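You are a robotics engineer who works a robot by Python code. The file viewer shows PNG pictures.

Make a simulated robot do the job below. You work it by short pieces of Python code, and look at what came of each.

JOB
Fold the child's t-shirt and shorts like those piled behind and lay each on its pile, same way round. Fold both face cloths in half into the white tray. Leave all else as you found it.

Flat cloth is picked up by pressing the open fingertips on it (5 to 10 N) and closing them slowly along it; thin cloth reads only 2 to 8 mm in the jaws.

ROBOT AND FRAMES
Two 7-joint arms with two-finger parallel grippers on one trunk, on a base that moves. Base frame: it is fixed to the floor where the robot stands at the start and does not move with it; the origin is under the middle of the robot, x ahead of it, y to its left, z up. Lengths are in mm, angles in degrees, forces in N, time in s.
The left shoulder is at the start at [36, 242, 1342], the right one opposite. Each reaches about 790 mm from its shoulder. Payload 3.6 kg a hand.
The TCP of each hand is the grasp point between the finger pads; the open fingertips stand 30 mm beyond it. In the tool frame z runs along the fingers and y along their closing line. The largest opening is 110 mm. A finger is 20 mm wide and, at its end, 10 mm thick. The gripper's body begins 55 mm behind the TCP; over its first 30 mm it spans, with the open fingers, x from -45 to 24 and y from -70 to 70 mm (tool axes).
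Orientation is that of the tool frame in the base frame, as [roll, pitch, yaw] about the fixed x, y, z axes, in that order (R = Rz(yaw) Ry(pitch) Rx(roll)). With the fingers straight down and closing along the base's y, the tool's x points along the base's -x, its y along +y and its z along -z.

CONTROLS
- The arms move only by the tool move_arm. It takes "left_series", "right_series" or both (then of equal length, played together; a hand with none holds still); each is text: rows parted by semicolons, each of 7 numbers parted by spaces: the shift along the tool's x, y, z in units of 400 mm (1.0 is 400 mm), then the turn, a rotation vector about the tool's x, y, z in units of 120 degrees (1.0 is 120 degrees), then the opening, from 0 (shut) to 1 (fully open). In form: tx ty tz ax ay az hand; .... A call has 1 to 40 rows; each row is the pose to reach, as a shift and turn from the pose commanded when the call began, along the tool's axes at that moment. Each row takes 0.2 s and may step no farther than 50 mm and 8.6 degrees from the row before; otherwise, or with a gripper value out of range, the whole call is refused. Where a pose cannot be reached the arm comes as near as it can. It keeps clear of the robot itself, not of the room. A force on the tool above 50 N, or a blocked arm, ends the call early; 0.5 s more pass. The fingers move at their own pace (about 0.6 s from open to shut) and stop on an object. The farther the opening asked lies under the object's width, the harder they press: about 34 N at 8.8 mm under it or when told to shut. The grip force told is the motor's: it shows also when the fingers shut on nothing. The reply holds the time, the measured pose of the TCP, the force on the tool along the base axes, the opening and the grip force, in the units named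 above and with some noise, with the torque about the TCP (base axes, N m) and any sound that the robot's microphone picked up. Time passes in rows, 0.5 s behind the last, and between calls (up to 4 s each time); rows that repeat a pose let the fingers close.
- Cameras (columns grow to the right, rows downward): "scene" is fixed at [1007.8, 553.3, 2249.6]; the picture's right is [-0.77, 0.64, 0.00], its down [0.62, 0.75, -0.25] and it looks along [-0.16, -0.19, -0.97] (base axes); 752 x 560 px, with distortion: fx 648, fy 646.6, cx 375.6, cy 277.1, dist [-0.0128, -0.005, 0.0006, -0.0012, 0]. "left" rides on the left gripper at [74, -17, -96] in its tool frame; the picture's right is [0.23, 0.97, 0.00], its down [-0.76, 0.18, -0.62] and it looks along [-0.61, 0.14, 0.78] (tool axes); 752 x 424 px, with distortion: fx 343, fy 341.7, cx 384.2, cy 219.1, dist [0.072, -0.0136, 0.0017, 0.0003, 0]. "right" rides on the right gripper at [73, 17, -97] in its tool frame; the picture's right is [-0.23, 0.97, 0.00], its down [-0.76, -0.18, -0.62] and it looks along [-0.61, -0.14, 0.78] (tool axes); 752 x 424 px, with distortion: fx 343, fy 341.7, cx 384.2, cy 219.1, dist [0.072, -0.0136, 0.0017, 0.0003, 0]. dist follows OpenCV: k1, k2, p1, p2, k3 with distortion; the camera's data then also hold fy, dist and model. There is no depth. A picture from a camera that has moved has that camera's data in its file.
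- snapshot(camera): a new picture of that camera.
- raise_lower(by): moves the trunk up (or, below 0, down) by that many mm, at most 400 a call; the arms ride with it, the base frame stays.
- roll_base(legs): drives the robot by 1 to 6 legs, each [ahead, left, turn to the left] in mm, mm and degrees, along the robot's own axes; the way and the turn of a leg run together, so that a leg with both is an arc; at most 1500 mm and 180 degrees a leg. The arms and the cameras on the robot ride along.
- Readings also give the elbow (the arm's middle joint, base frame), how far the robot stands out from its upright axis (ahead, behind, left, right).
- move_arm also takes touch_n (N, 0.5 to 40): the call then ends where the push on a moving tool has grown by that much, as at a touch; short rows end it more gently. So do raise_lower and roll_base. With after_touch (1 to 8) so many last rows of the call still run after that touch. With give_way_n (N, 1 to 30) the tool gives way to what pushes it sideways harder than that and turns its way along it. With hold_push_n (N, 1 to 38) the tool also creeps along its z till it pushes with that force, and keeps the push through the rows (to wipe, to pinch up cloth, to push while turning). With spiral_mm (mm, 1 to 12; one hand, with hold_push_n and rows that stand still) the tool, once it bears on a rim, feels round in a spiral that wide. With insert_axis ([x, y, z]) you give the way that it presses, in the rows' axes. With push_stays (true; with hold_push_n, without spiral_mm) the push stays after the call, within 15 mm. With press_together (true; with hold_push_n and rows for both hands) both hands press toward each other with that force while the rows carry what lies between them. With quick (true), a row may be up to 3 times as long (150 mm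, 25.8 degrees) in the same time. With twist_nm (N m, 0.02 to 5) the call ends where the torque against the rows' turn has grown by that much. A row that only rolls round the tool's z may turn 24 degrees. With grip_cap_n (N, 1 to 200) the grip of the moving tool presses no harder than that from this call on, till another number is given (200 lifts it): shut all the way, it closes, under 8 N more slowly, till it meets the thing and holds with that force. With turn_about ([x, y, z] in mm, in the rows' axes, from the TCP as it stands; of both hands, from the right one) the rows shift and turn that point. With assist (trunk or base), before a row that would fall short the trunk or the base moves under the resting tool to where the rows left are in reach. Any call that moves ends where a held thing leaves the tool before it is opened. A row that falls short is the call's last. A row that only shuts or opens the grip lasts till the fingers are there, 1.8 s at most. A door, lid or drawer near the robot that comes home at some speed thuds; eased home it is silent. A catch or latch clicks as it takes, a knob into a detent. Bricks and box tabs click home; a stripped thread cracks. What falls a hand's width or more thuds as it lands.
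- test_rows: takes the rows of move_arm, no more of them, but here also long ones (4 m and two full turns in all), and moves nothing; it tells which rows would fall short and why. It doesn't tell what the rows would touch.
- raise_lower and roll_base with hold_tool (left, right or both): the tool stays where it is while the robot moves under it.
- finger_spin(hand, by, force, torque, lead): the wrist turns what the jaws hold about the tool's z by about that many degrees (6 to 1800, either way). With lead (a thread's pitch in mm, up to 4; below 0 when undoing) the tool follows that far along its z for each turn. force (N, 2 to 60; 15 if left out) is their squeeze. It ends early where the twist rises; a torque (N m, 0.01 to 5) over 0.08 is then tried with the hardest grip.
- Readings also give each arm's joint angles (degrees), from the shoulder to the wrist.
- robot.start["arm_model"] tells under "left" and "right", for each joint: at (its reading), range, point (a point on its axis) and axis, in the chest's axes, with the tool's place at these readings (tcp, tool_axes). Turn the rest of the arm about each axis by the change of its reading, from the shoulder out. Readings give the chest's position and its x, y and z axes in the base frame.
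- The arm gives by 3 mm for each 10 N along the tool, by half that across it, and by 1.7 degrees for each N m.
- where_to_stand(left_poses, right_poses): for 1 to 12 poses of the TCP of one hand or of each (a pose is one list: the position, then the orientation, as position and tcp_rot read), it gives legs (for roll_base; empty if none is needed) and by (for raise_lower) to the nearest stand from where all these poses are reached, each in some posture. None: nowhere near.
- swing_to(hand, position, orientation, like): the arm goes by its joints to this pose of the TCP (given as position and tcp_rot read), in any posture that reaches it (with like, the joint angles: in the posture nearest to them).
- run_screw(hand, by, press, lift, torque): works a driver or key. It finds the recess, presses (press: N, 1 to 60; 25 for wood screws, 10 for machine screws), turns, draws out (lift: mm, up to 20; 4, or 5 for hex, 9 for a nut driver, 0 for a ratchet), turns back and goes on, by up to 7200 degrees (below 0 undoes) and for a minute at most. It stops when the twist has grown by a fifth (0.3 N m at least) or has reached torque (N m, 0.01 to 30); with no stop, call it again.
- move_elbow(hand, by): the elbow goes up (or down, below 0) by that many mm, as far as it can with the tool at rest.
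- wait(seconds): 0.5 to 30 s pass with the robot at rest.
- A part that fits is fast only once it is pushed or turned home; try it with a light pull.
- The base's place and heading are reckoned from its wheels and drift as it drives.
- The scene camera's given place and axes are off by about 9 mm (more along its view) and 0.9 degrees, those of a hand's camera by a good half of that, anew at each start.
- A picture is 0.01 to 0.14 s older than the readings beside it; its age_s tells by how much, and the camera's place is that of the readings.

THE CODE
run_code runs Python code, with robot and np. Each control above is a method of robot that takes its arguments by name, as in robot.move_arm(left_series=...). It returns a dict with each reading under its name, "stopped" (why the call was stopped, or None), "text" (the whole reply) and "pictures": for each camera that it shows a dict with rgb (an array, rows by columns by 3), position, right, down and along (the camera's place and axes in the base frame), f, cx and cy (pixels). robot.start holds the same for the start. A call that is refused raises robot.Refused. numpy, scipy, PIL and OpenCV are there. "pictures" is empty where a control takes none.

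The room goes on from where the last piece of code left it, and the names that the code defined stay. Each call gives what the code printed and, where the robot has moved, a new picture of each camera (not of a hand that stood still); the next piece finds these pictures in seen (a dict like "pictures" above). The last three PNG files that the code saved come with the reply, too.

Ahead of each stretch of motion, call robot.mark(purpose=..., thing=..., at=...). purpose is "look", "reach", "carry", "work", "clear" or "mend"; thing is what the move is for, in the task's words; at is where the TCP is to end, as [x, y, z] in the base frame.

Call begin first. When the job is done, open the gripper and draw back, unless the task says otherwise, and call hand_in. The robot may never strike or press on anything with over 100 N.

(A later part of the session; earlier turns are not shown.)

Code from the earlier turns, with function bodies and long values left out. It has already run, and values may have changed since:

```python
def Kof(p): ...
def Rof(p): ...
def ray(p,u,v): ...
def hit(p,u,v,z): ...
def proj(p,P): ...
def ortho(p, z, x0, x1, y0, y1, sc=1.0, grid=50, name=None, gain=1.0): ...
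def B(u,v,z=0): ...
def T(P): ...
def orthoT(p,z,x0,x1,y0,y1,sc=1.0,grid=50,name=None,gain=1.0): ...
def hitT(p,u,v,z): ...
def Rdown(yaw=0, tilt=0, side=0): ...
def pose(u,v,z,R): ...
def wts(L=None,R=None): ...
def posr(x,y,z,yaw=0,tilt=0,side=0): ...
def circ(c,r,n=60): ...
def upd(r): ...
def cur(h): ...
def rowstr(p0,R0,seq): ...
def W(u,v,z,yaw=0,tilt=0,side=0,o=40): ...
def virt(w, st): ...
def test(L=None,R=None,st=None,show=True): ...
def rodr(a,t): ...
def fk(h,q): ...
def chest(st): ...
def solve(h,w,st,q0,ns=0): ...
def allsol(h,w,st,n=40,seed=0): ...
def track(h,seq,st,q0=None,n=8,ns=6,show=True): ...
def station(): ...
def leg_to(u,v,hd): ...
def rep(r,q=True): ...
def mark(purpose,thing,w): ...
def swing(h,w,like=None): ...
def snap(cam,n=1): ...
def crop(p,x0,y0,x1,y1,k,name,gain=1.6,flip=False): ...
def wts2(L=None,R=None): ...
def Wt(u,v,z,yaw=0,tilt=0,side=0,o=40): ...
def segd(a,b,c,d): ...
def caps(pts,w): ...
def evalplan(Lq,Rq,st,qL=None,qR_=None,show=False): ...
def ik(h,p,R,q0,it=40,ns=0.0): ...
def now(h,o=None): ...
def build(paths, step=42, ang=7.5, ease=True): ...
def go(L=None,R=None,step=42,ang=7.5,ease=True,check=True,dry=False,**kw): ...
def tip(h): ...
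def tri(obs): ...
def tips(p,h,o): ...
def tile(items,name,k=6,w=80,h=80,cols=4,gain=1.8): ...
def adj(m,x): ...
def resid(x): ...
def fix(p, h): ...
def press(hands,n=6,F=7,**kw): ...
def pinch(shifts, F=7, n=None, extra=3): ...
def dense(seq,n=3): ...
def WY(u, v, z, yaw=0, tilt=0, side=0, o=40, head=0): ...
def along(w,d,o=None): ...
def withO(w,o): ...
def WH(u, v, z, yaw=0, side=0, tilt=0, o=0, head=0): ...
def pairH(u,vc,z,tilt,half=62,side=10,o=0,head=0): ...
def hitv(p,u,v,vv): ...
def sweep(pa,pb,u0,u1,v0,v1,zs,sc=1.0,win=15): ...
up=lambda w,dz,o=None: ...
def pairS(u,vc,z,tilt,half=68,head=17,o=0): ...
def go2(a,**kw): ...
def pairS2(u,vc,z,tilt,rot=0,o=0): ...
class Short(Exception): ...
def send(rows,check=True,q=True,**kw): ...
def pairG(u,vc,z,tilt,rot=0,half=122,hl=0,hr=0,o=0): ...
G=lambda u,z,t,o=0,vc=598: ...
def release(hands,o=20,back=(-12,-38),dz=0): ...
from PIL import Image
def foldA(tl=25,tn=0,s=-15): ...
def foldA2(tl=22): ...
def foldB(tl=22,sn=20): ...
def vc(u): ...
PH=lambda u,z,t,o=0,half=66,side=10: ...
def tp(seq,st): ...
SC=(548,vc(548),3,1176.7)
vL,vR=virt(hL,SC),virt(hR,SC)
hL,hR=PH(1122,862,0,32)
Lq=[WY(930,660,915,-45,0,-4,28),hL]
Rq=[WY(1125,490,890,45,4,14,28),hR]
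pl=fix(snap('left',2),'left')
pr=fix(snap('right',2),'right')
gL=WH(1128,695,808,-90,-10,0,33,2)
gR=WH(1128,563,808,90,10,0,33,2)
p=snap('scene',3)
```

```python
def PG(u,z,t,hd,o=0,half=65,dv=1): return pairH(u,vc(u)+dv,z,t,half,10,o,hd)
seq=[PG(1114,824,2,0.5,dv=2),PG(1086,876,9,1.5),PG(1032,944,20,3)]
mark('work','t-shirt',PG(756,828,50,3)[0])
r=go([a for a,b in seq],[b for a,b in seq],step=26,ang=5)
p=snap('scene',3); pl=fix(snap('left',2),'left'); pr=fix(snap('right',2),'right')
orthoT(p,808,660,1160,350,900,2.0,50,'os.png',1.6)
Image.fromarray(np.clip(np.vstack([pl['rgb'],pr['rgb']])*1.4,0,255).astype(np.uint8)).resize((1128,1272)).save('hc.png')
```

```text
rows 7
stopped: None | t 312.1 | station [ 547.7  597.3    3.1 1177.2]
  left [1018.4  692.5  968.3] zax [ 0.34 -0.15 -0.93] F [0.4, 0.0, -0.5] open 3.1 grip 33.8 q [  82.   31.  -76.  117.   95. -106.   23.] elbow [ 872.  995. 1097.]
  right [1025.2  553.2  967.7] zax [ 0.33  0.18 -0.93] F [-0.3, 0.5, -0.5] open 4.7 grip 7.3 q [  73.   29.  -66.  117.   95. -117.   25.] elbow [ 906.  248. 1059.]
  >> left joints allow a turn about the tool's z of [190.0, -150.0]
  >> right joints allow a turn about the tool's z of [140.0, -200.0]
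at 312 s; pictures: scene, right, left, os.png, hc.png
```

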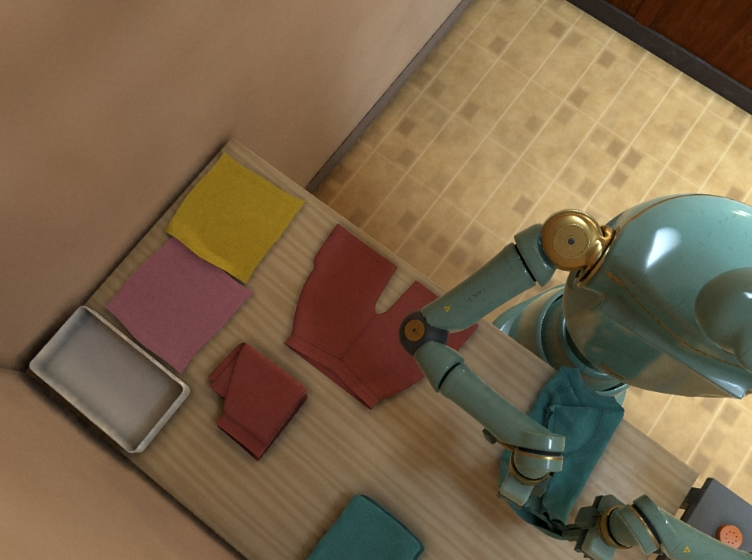

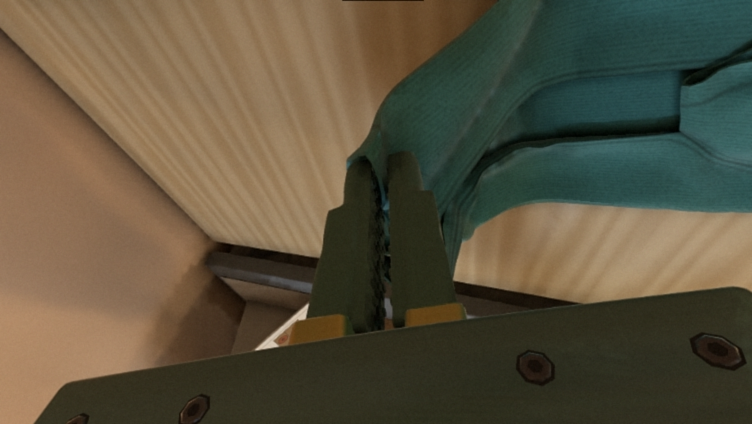

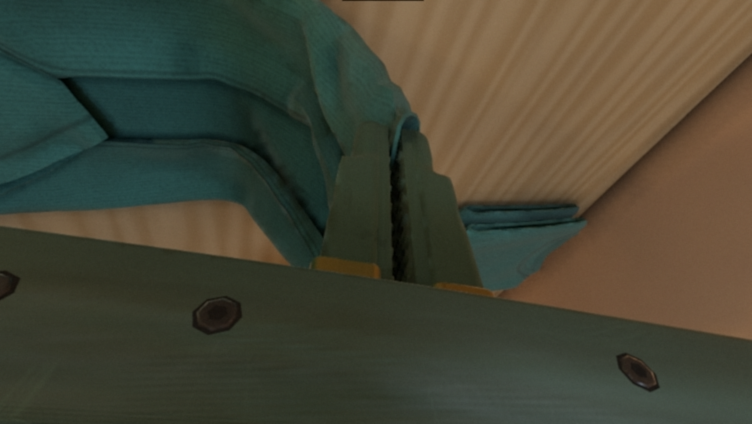

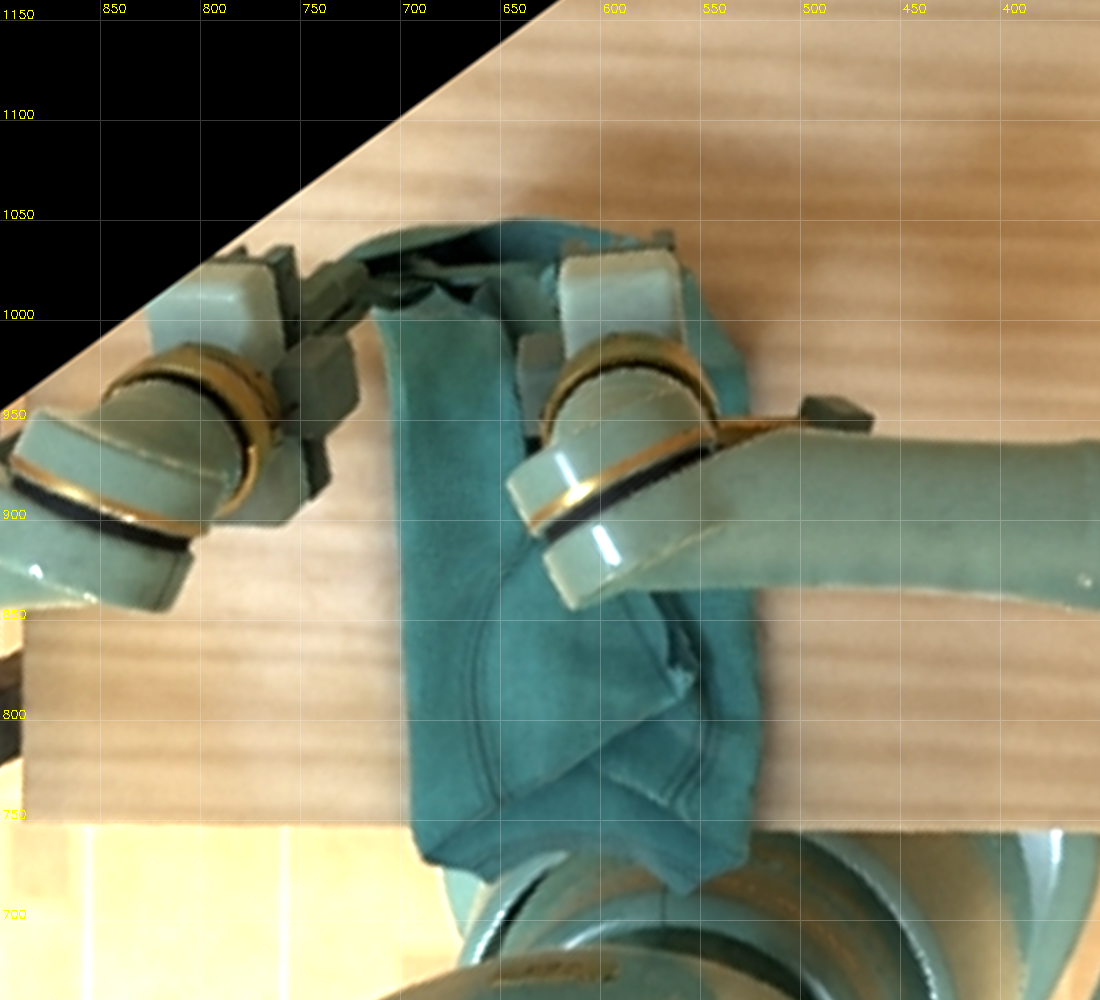

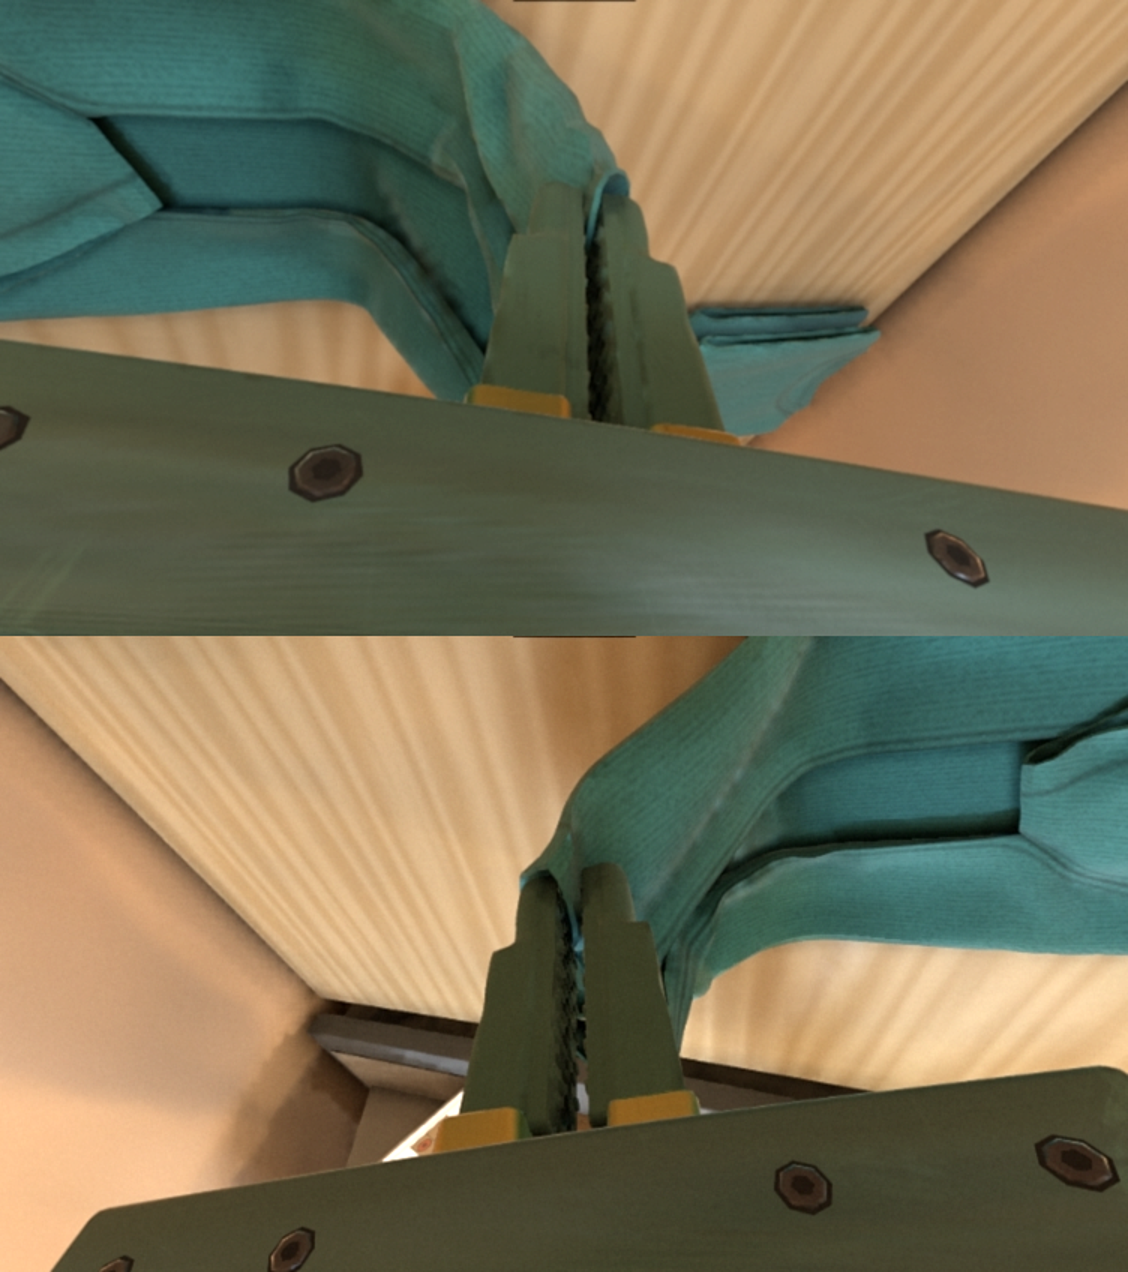

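```python
r=rep(robot.roll_base(legs=[[-200,0,0]]))
print(tip('left'),tip('right'))
seq=[PG(800,905,32,3),PG(772,868,42,3)]
r=go([a for a,b in seq],[b for a,b in seq],step=26,ang=5)
p=snap('scene',3); pl=fix(snap('left',2),'left'); pr=fix(snap('right',2),'right')
orthoT(p,812,620,1020,400,850,2.5,50,'os.png',1.6)
Image.fromarray(np.clip(np.vstack([pl['rgb'],pr['rgb']])*1.4,0,255).astype(np.uint8)).resize((1128,1272)).save('hc.png')
```

```text
stopped: None | t 314.0 | station [ 353.6  588.     3.2 1177. ]
  left [823.7 680.8 967.3] zax [ 0.34 -0.15 -0.93] F [0.0, 0.0, -0.7] open 3.1 grip 34.4 q [  82.   32.  -76.  117.   95. -106.   23.] elbow [ 676.  984. 1097.]
  right [830.  541.7 967.4] zax [ 0.33  0.18 -0.93] F [-0.3, -0.1, 0.0] open 4.8 grip 7.1 q [  73.   29.  -66.  117.   95. -117.   25.] elbow [ 709.  235. 1059.]
[833.84713453 676.20577161 939.45422471] [839.82206611 547.12625163 939.57402669]
rows 5
stopped: None | t 316.3 | station [ 354.   588.     3.2 1177.1]
  left [747.4 679.4 889.9] zax [ 0.67 -0.14 -0.73] F [0.0, -0.4, -0.2] open 3.1 grip 33.8 q [  64.   34.  -91.  136.   48. -111.   39.] elbow [ 629.  994. 1016.]
  right [755.5 539.5 890.4] zax [ 0.65  0.21 -0.73] F [-0.2, -0.2, 0.3] open 4.5 grip 6.7 q [  54.   33.  -82.  135.   46. -114.   33.] elbow [649. 214. 982.]
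  >> left joints allow a turn about the tool's z of [260.0, -210.0]
  >> right joints allow a turn about the tool's z of [180.0, -260.0]
at 316 s; pictures: scene, right, left, os.png, hc.png
```

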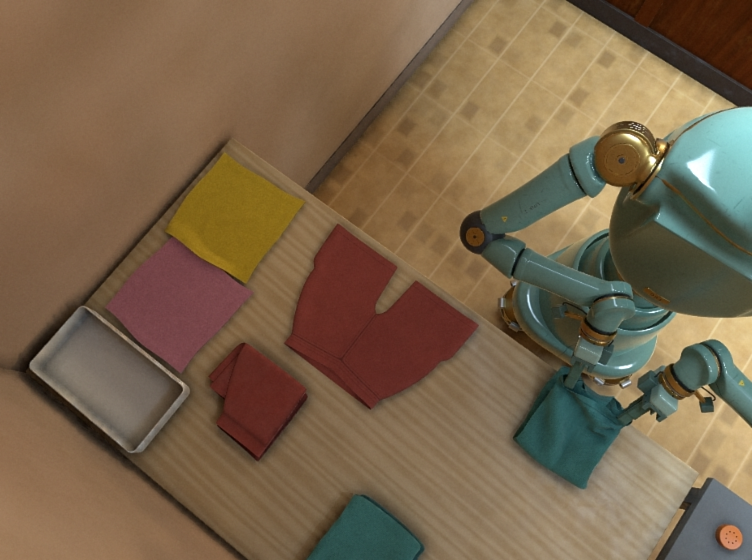

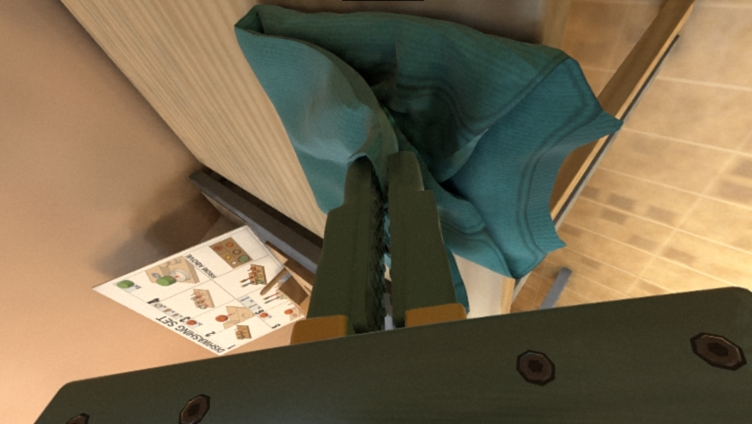

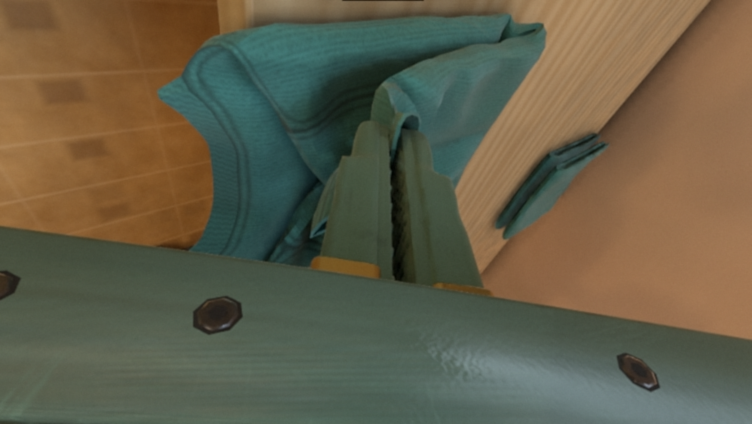

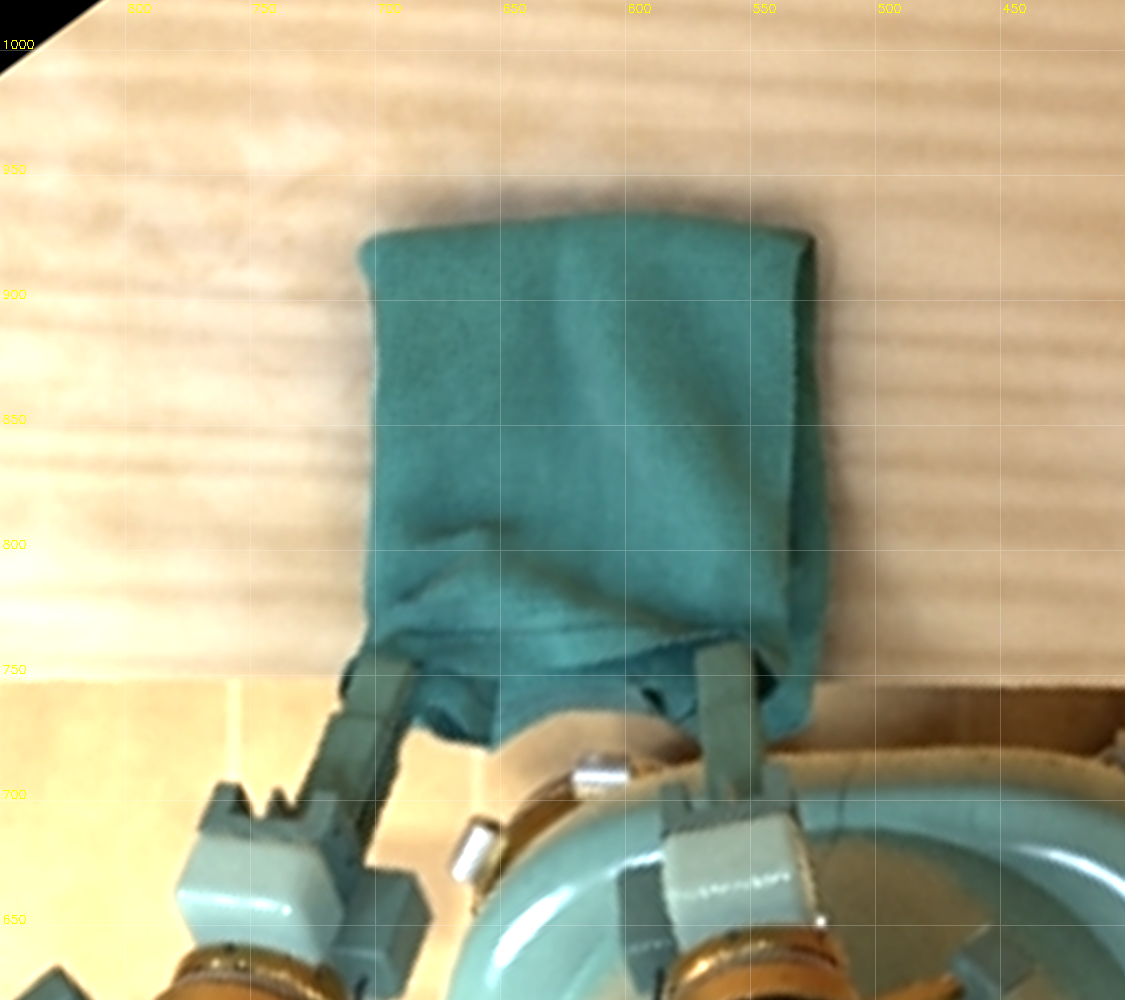

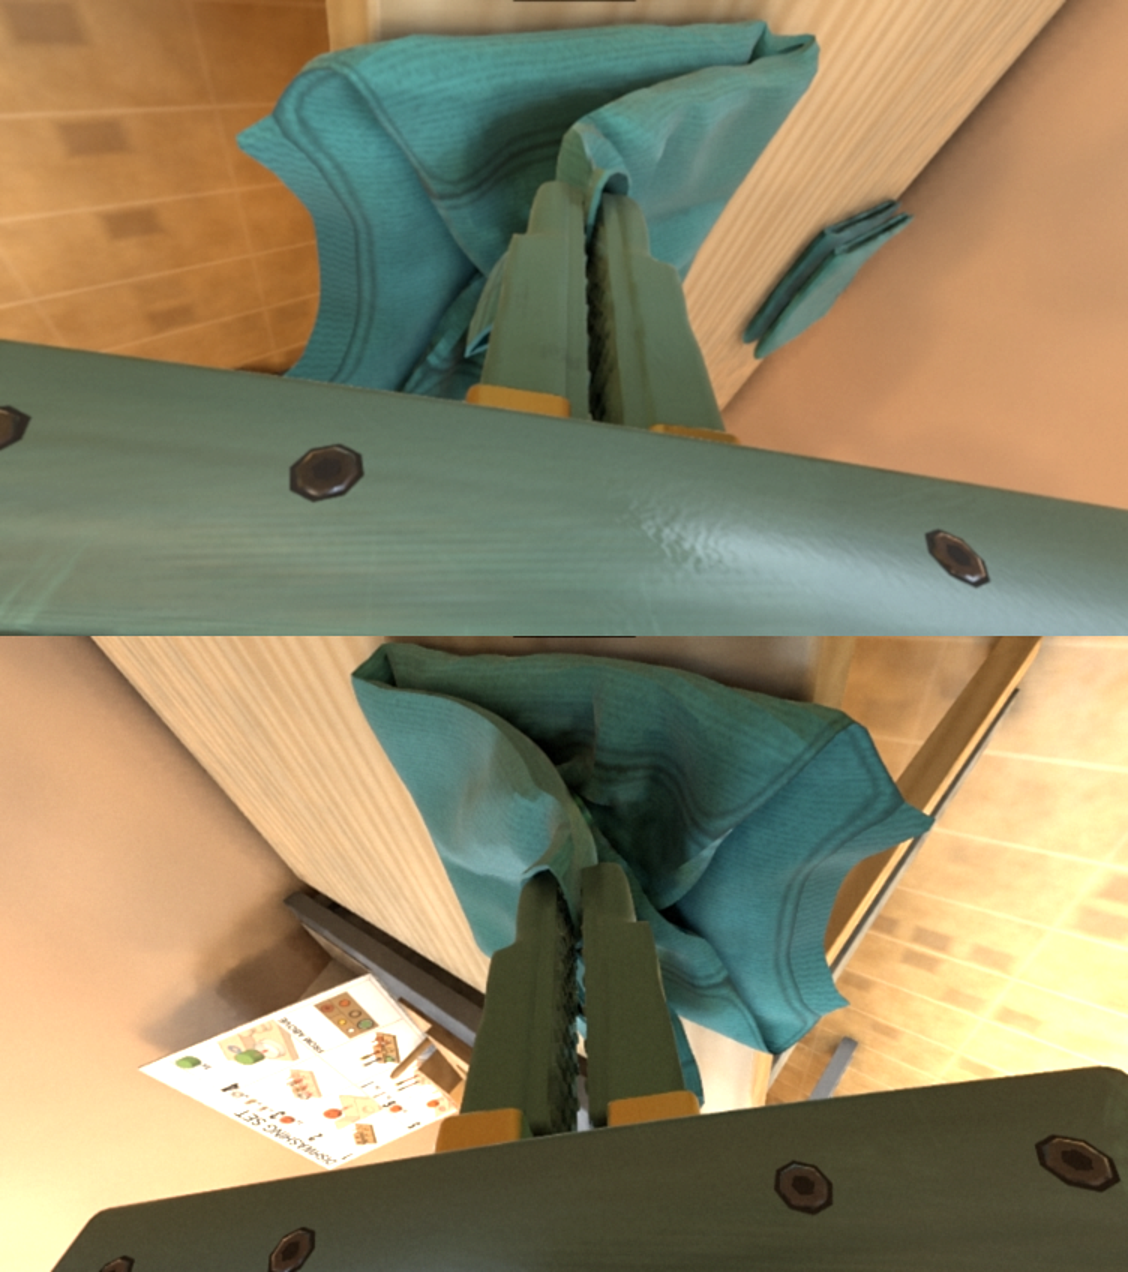

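```python
print('neckL',tri([(pl,158,92),(pr,566,245)]))
print('neckR (right cam, z 790/775)',hitT(pr,621,123,790),hitT(pr,621,123,775))
def projT(p,u,v,z): return np.round(proj(p,B(u,v,z)[None])[0]) if True else None
orthoT(pl,800,660,960,500,760,3,20,'ol.png',1.4); orthoT(pr,800,660,960,480,740,3,20,'or.png',1.4)
Image.fromarray(np.hstack([np.array(Image.open('ol.png')),np.array(Image.open('or.png'))])).save('olr.png')
print(T(pl['position']),T(pr['position']))
```

```text
neckL (array([716.3, 657.1, 784.3]), [0.1, 0.1])
neckR (right cam, z 790/775) [713.40181779 556.32934145 790.        ] [714.97234968 567.28416304 775.        ]
[681.2533546  748.49161099 937.06153206] [698.16096375 450.02087459 935.56394098]
at 316 s; pictures: ol.png, or.png, olr.png
```

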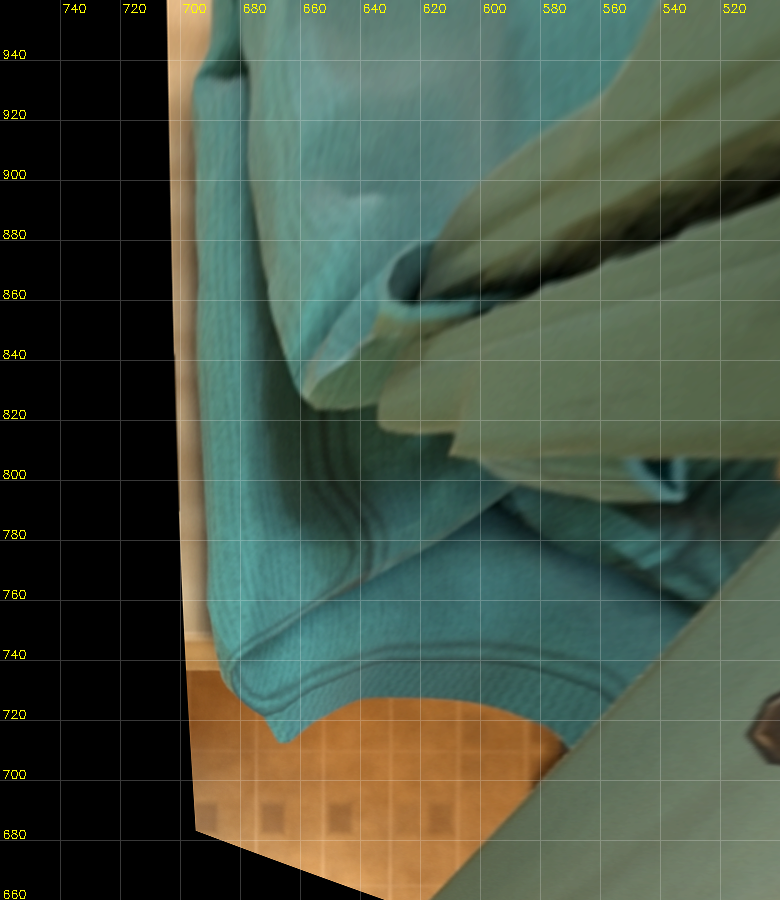

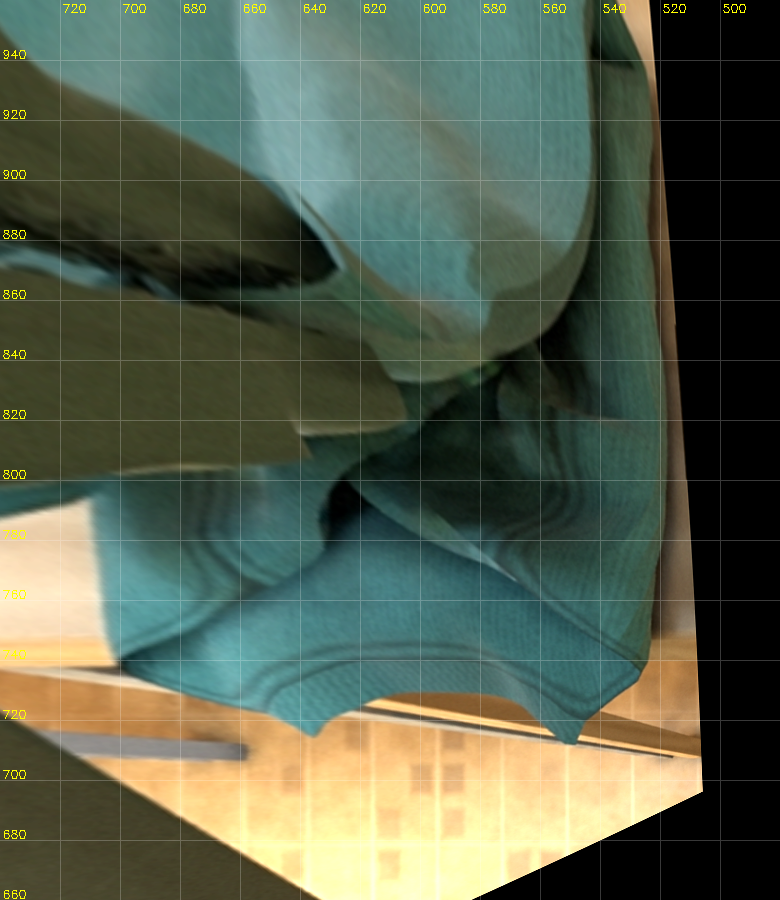

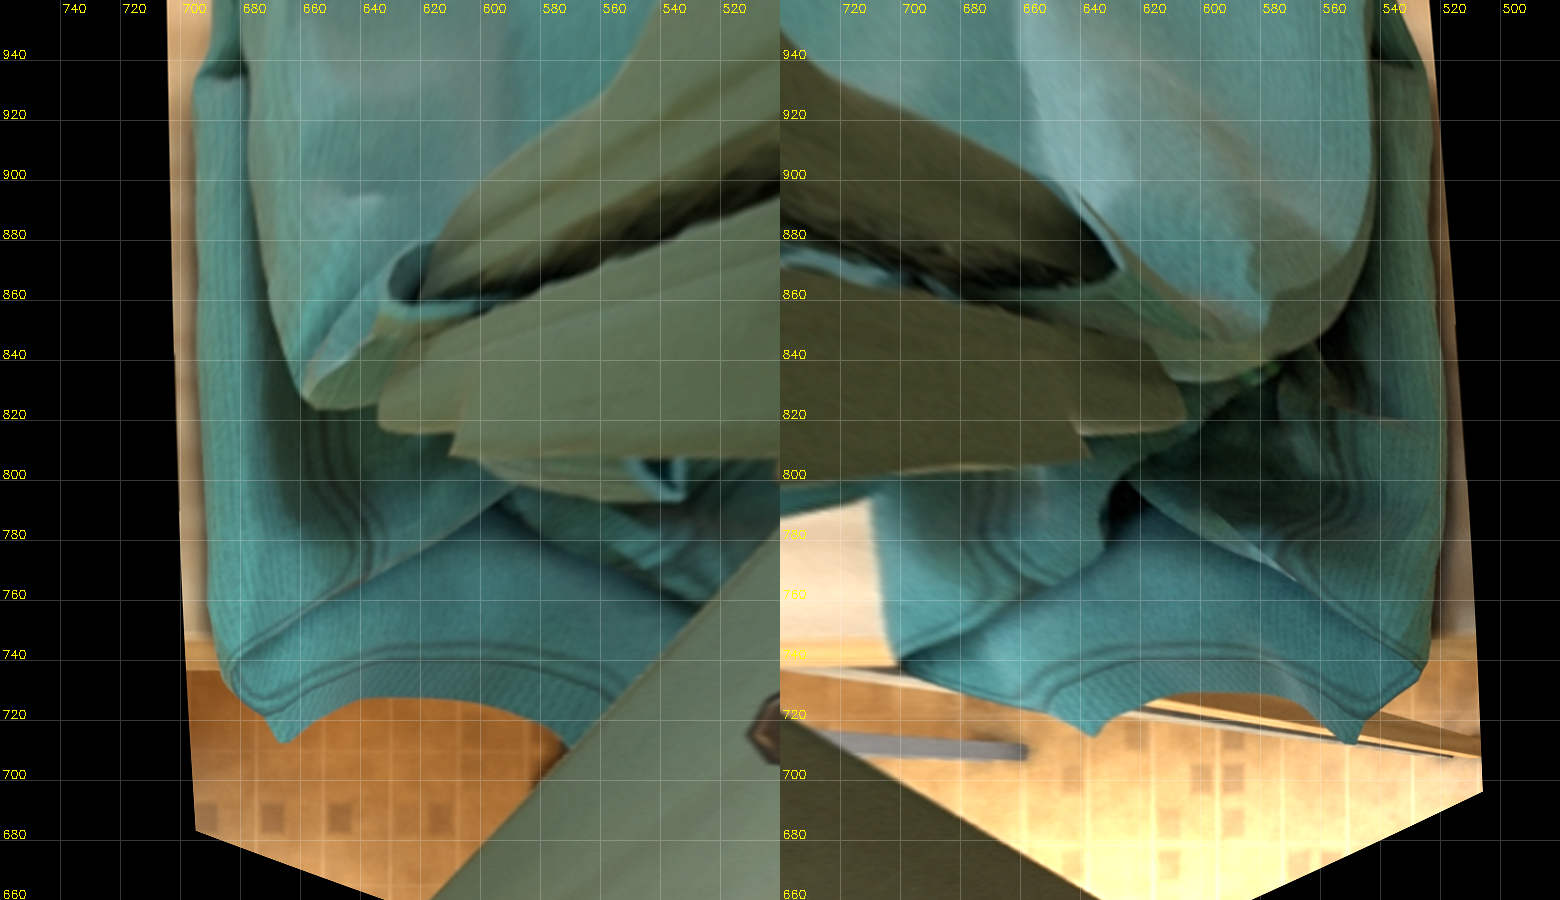

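```python
seq=[PG(752,840,47,3),PG(742,823,50,3)]
rows=build({'left':[a for a,b in seq],'right':[b for a,b in seq]},22,5,True)
for o in (11,20):
    a,b=PG(741,823,50,3,o); rows['left'].append(a); rows['right'].append(b)
r=send(rows)
mark('clear','t-shirt',PG(690,823,50,3)[0])
r=rep(robot.roll_base(legs=[[-55,0,0]]))
print(tip('left'),tip('right'))
p=snap('scene',3); pl=fix(snap('left',2),'left'); pr=fix(snap('right',2),'right')
orthoT(p,812,620,1020,400,850,2.5,50,'os.png',1.6)
Image.fromarray(np.clip(np.vstack([pl['rgb'],pr['rgb']])*1.4,0,255).astype(np.uint8)).resize((1128,1272)).save('hc.png')
```

```text
stopped: None | t 317.8 | station [ 354.   588.     3.2 1177.1]
  left [714.5 677.  842.2] zax [ 0.76 -0.13 -0.63] F [-0.1, 0.4, -0.1] open 20.2 grip 0.2 q [  55.   34. -101.  134.   24. -110.   43.] elbow [600. 990. 979.]
  right [721.7 536.6 842.2] zax [ 0.75  0.21 -0.63] F [-0.1, -0.3, 0.5] open 19.8 grip 0.0 q [  47.   33.  -93.  133.   21. -110.   36.] elbow [617. 210. 955.]
  >> left joints allow a turn about the tool's z of [270.0, -220.0]
  >> right joints allow a turn about the tool's z of [210.0, -270.0]
stopped: None | t 319.3 | station [ 295.7  579.7    3.3 1177. ]
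  left [659.1 673.9 842.7] zax [ 0.76 -0.13 -0.63] F [0.3, 0.2, -0.2] open 20.2 grip 0.0 q [  55.   34. -101.  134.   24. -110.   43.] elbow [545. 987. 979.]
  right [666.4 533.2 842.1] zax [ 0.74  0.21 -0.63] F [-0.1, -0.1, 0.2] open 19.8 grip 0.0 q [  47.   33.  -93.  133.   21. -110.   36.] elbow [562. 206. 955.]
[681.91576462 669.87524149 823.65269189] [688.74518922 539.53896937 823.09276326]
at 319 s; pictures: scene, right, left, os.png, hc.png
```

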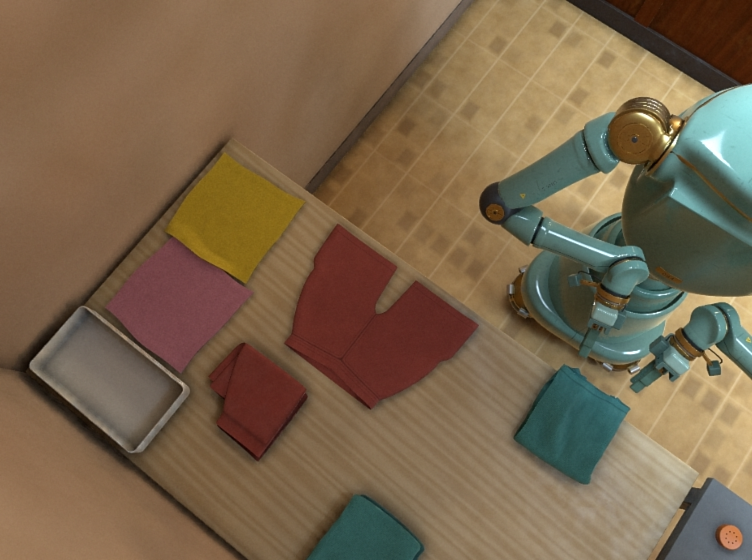

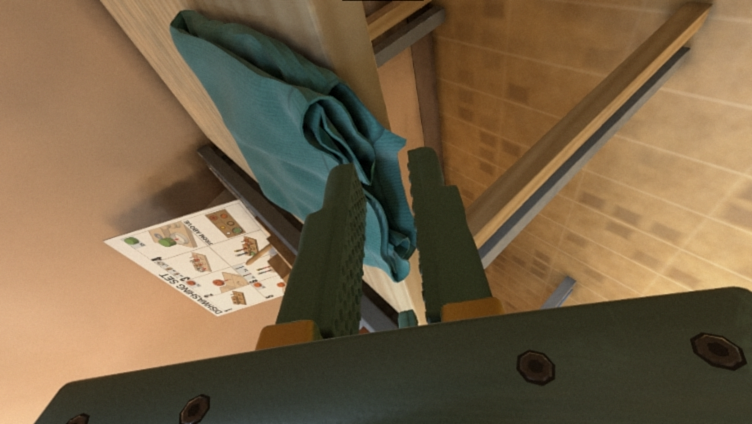

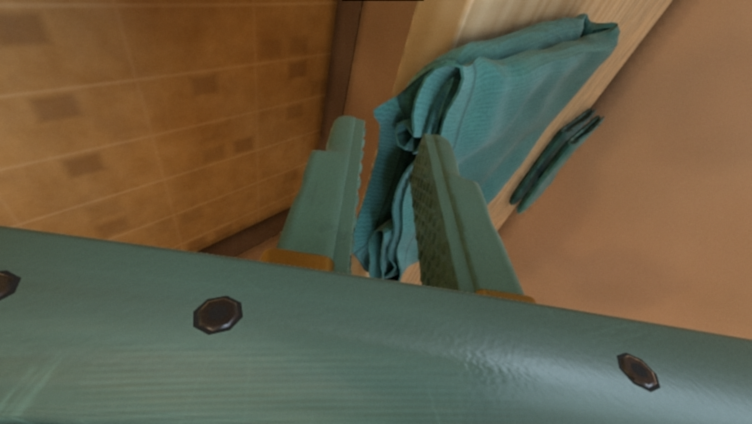

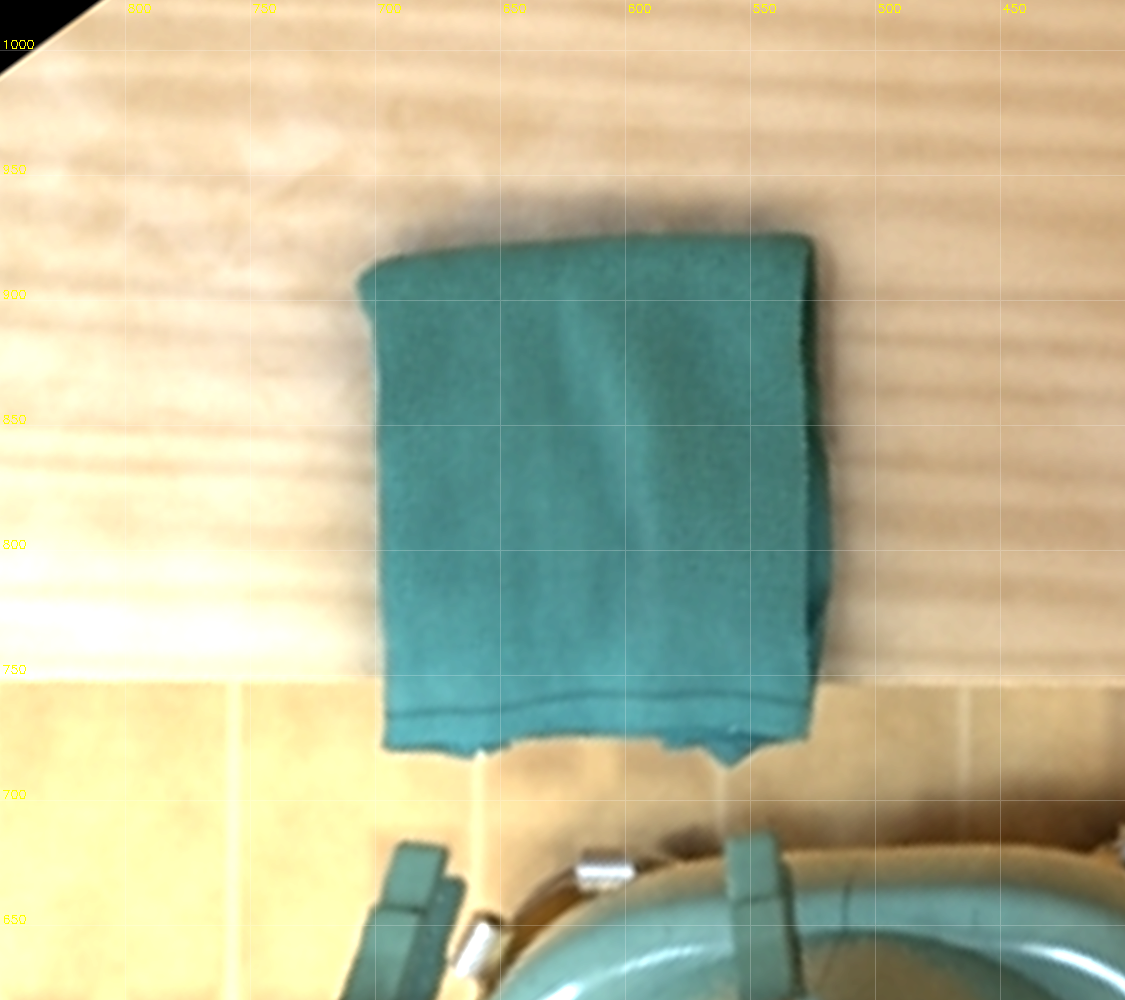

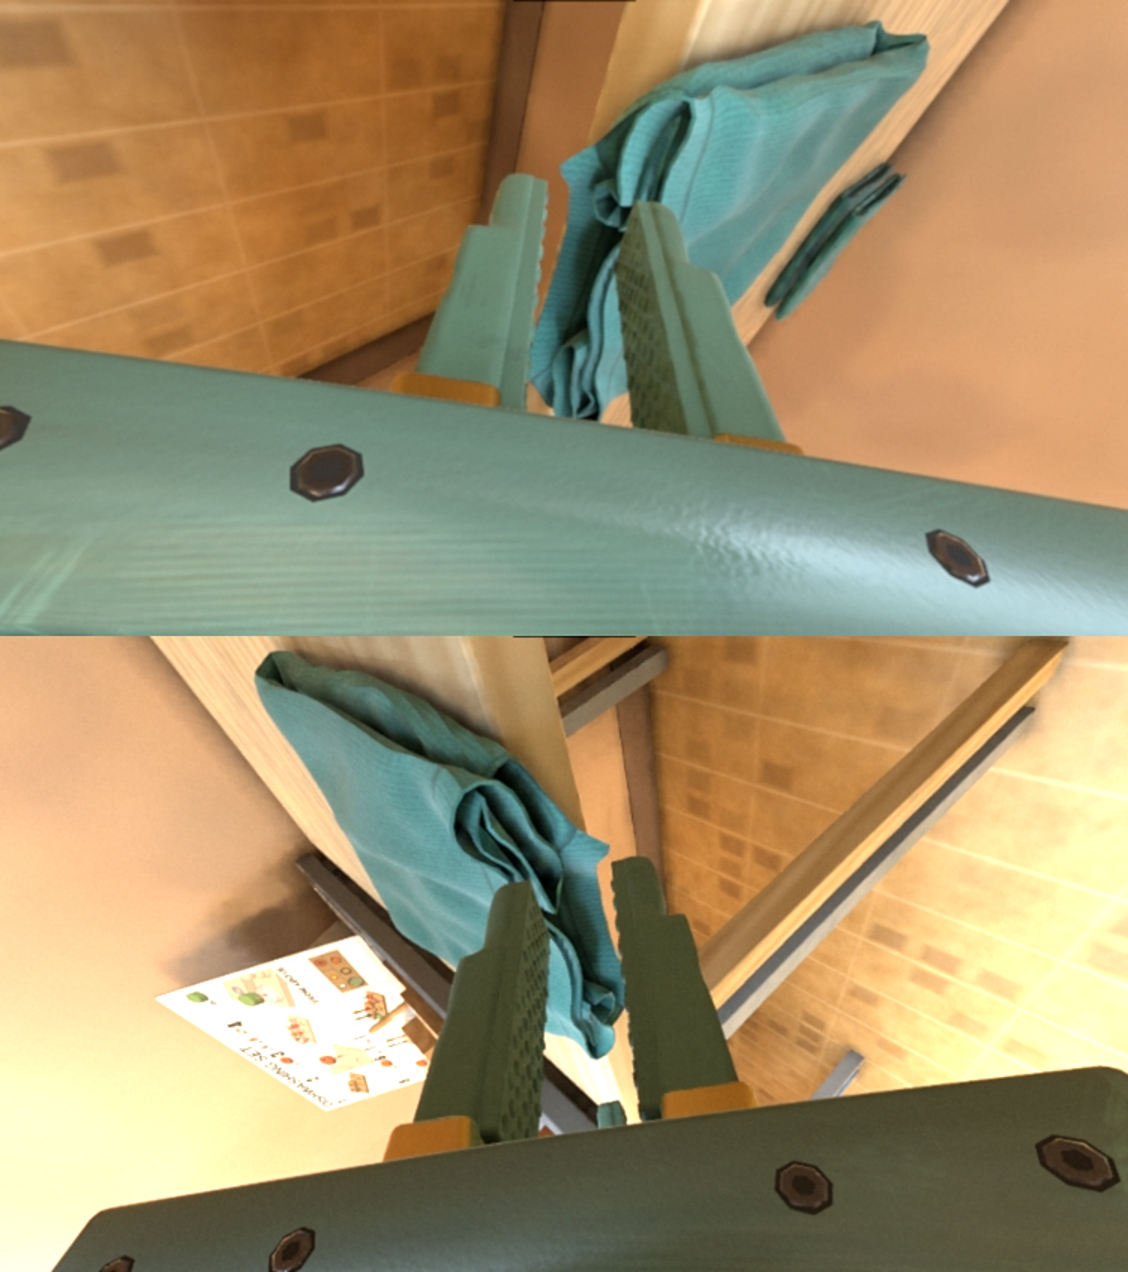

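```python
print('neckL',tri([(pl,374,111),(pr,411,254)]))
print('neckR',tri([(pl,355,252),(pr,406,141)]))
for nm,P in (('hemL',(723,695,820)),('hemR',(726,529,820)),('neckL',(716,657,784)),('neckR',(714,556,788))):
    print(nm,np.round(proj(pl,B(*P))),np.round(proj(pr,B(*P))))
print('edge L',hitT(pl,470,5,800),hitT(pl,462,35,800),' R',hitT(pr,313,5,800),hitT(pr,326,50,800))
crop(pl,300,0,640,300,3,'cl.png',1.4); crop(pr,150,0,490,300,3,'cr.png',1.4)
```

```text
neckL (array([716.5, 659.5, 794.8]), [5.5, 5.5])
neckR (array([713.9, 553.5, 796.8]), [5.8, 5.8])
hemL [[463.  63.]] [[396. 292.]]
hemR [[374. 282.]] [[330. 120.]]
neckL [[367. 108.]] [[428. 242.]]
neckR [[339. 240.]] [[408. 139.]]
edge L [750.32370522 707.21807487 800.        ] [753.83250534 694.63288596 800.        ]  R [744.12957105 493.81057068 800.        ] [745.45366784 512.00287813 800.        ]
at 319 s; pictures: cl.png, cr.png
```

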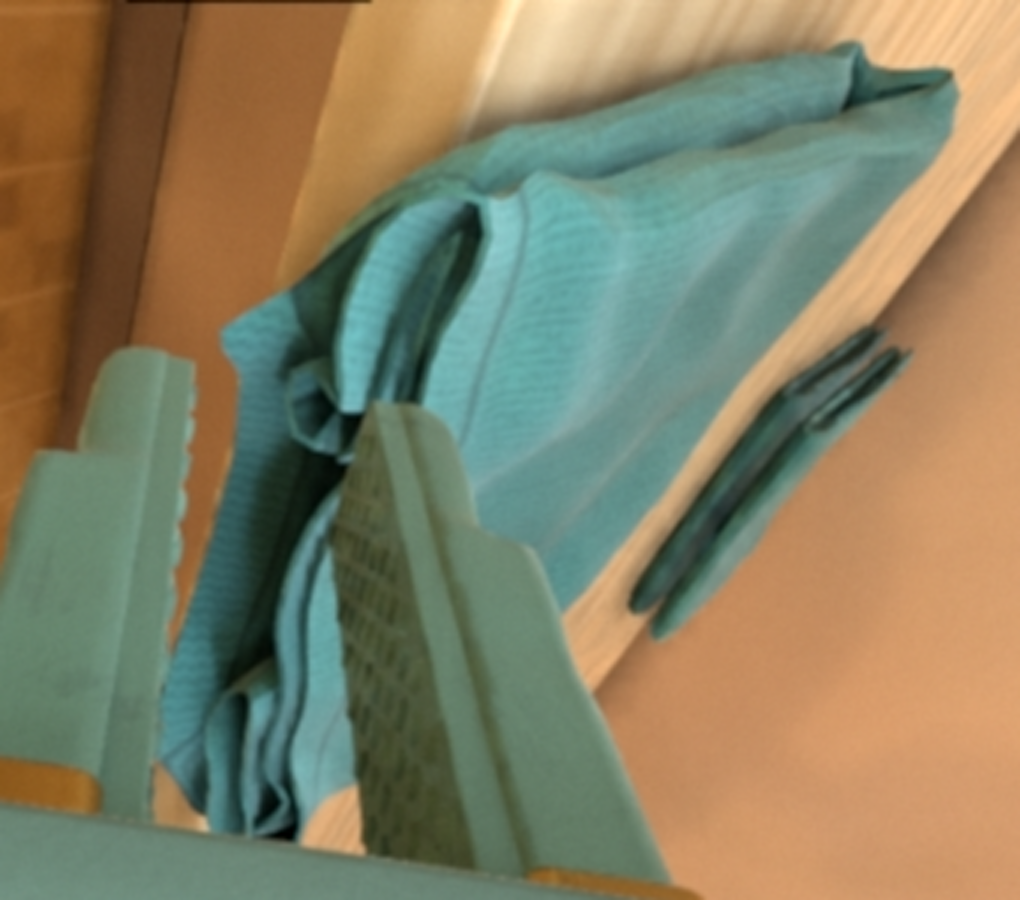

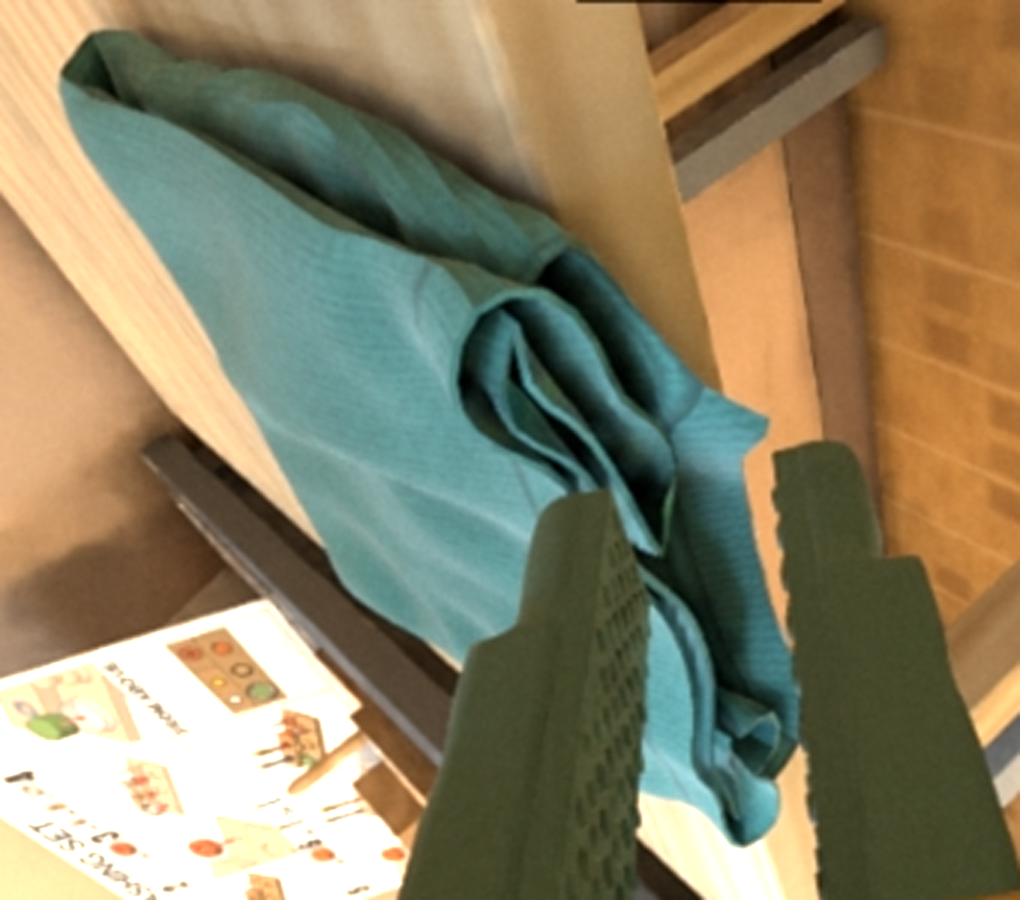

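```python
def CL(ul,zl,t,o,vcn=608,half=59,hd=0):
    # pose from the lower finger's inner tip
    n=np.array([np.cos(np.radians(t)),np.sin(np.radians(t))])
    return pairH(ul+n[0]*o/2,vcn,zl+n[1]*o/2,t,half,10,o,hd)
PC=lambda u,v,z,t,o=0,hd=0: pairH(u,v,z,t,59,10,o,hd)
appr=[CL(682,782,56,66),CL(700,768,60,84),CL(738,768,60,84)]
rise=[CL(740,786,60,76),CL(743,803,60,58)]
lift=[PC(760,608,850,58),PC(830,608,945,52),PC(880,608,1050,48)]
tp(appr+rise+lift,station())
lay=[PC(1200,411,1050,48),PC(1200,411,1013,48),PC(1290,411,935,48),PC(1372,411,858,48),PC(1400,411,858,58,20),PC(1380,411,900,55,20)]
for st in [(620,411,0,1177),(635,411,0,1177),(620,411,0,1120)]:
    tp(lay,st)
evalplan([a for a,b in lay],[b for a,b in lay],(630,411,0,1177),show=True)
```

```text
(np.float64(295.7284292993464), np.float64(579.7344013461177), 3.299999999999999, 1177.0) (0, 70, 40, 21)
every row is in reach
(620, 411, 0, 1177) (12, 70, 173, 10)
every row is in reach
(635, 411, 0, 1177) (0, 70, 186, 20)
every row is in reach
(620, 411, 0, 1120) (0, 70, 200, 21)
every row is in reach
left [1178.  475. 1070.] q [ 84.  29. -77. 108.  71. -94.  12.] err 0/0 elbow [ 951.  779. 1142.] wrist [1039.  508. 1195.]
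left [1178.  475. 1033.] q [ 80.  29. -78. 108.  64. -91.  12.] err 0/0 elbow [ 947.  780. 1120.] wrist [1039.  508. 1158.]
left [1268.  475.  955.] q [ 74.  21. -79.  81.  53. -69.  -7.] err 0/0 elbow [ 953.  738. 1084.] wrist [1129.  508. 1080.]
left [1350.  475.  878.] q [ 72.   2. -79.  35.  54. -40. -36.] err 0/0 elbow [ 960.  637. 1070.] wrist [1211.  508. 1003.]
left [1375.  475.  874.] q [ 71.  -9. -79.  11.  48. -18. -46.] err 1/1 elbow [ 951.  578. 1071.] wrist [1215.  509.  973.]
left [1356.  475.  917.] q [ 72.   7. -77.  45.  41. -42. -26.] err 0/0 elbow [ 961.  661. 1071.] wrist [1202.  508. 1024.]
right [1178.  347. 1070.] q [  77.   27.  -68.  108.   69. -101.    9.] err 0/0 elbow [ 949.   52. 1110.] wrist [1039.  314. 1195.]
right [1178.  347. 1033.] q [ 74.  28. -71. 108.  63. -96.   9.] err 0/0 elbow [ 943.   49. 1093.] wrist [1039.  314. 1158.]
right [1268.  347.  955.] q [ 70.  20. -73.  81.  51. -71. -10.] err 0/0 elbow [ 948.   88. 1067.] wrist [1129.  314. 1080.]
right [1350.  347.  878.] q [ 70.   2. -75.  35.  51. -41. -37.] err 0/0 elbow [ 959.  187. 1066.] wrist [1211.  314. 1003.]
right [1375.  347.  874.] q [ 71.  -8. -77.  12.  45. -18. -46.] err 2/2 elbow [ 951.  243. 1070.] wrist [1215.  313.  973.]
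right [1356.  347.  917.] q [ 71.   6. -74.  45.  40. -42. -27.] err 0/0 elbow [ 960.  162. 1068.] wrist [1203.  314. 1024.]
at 319 s; pictures: scene
```

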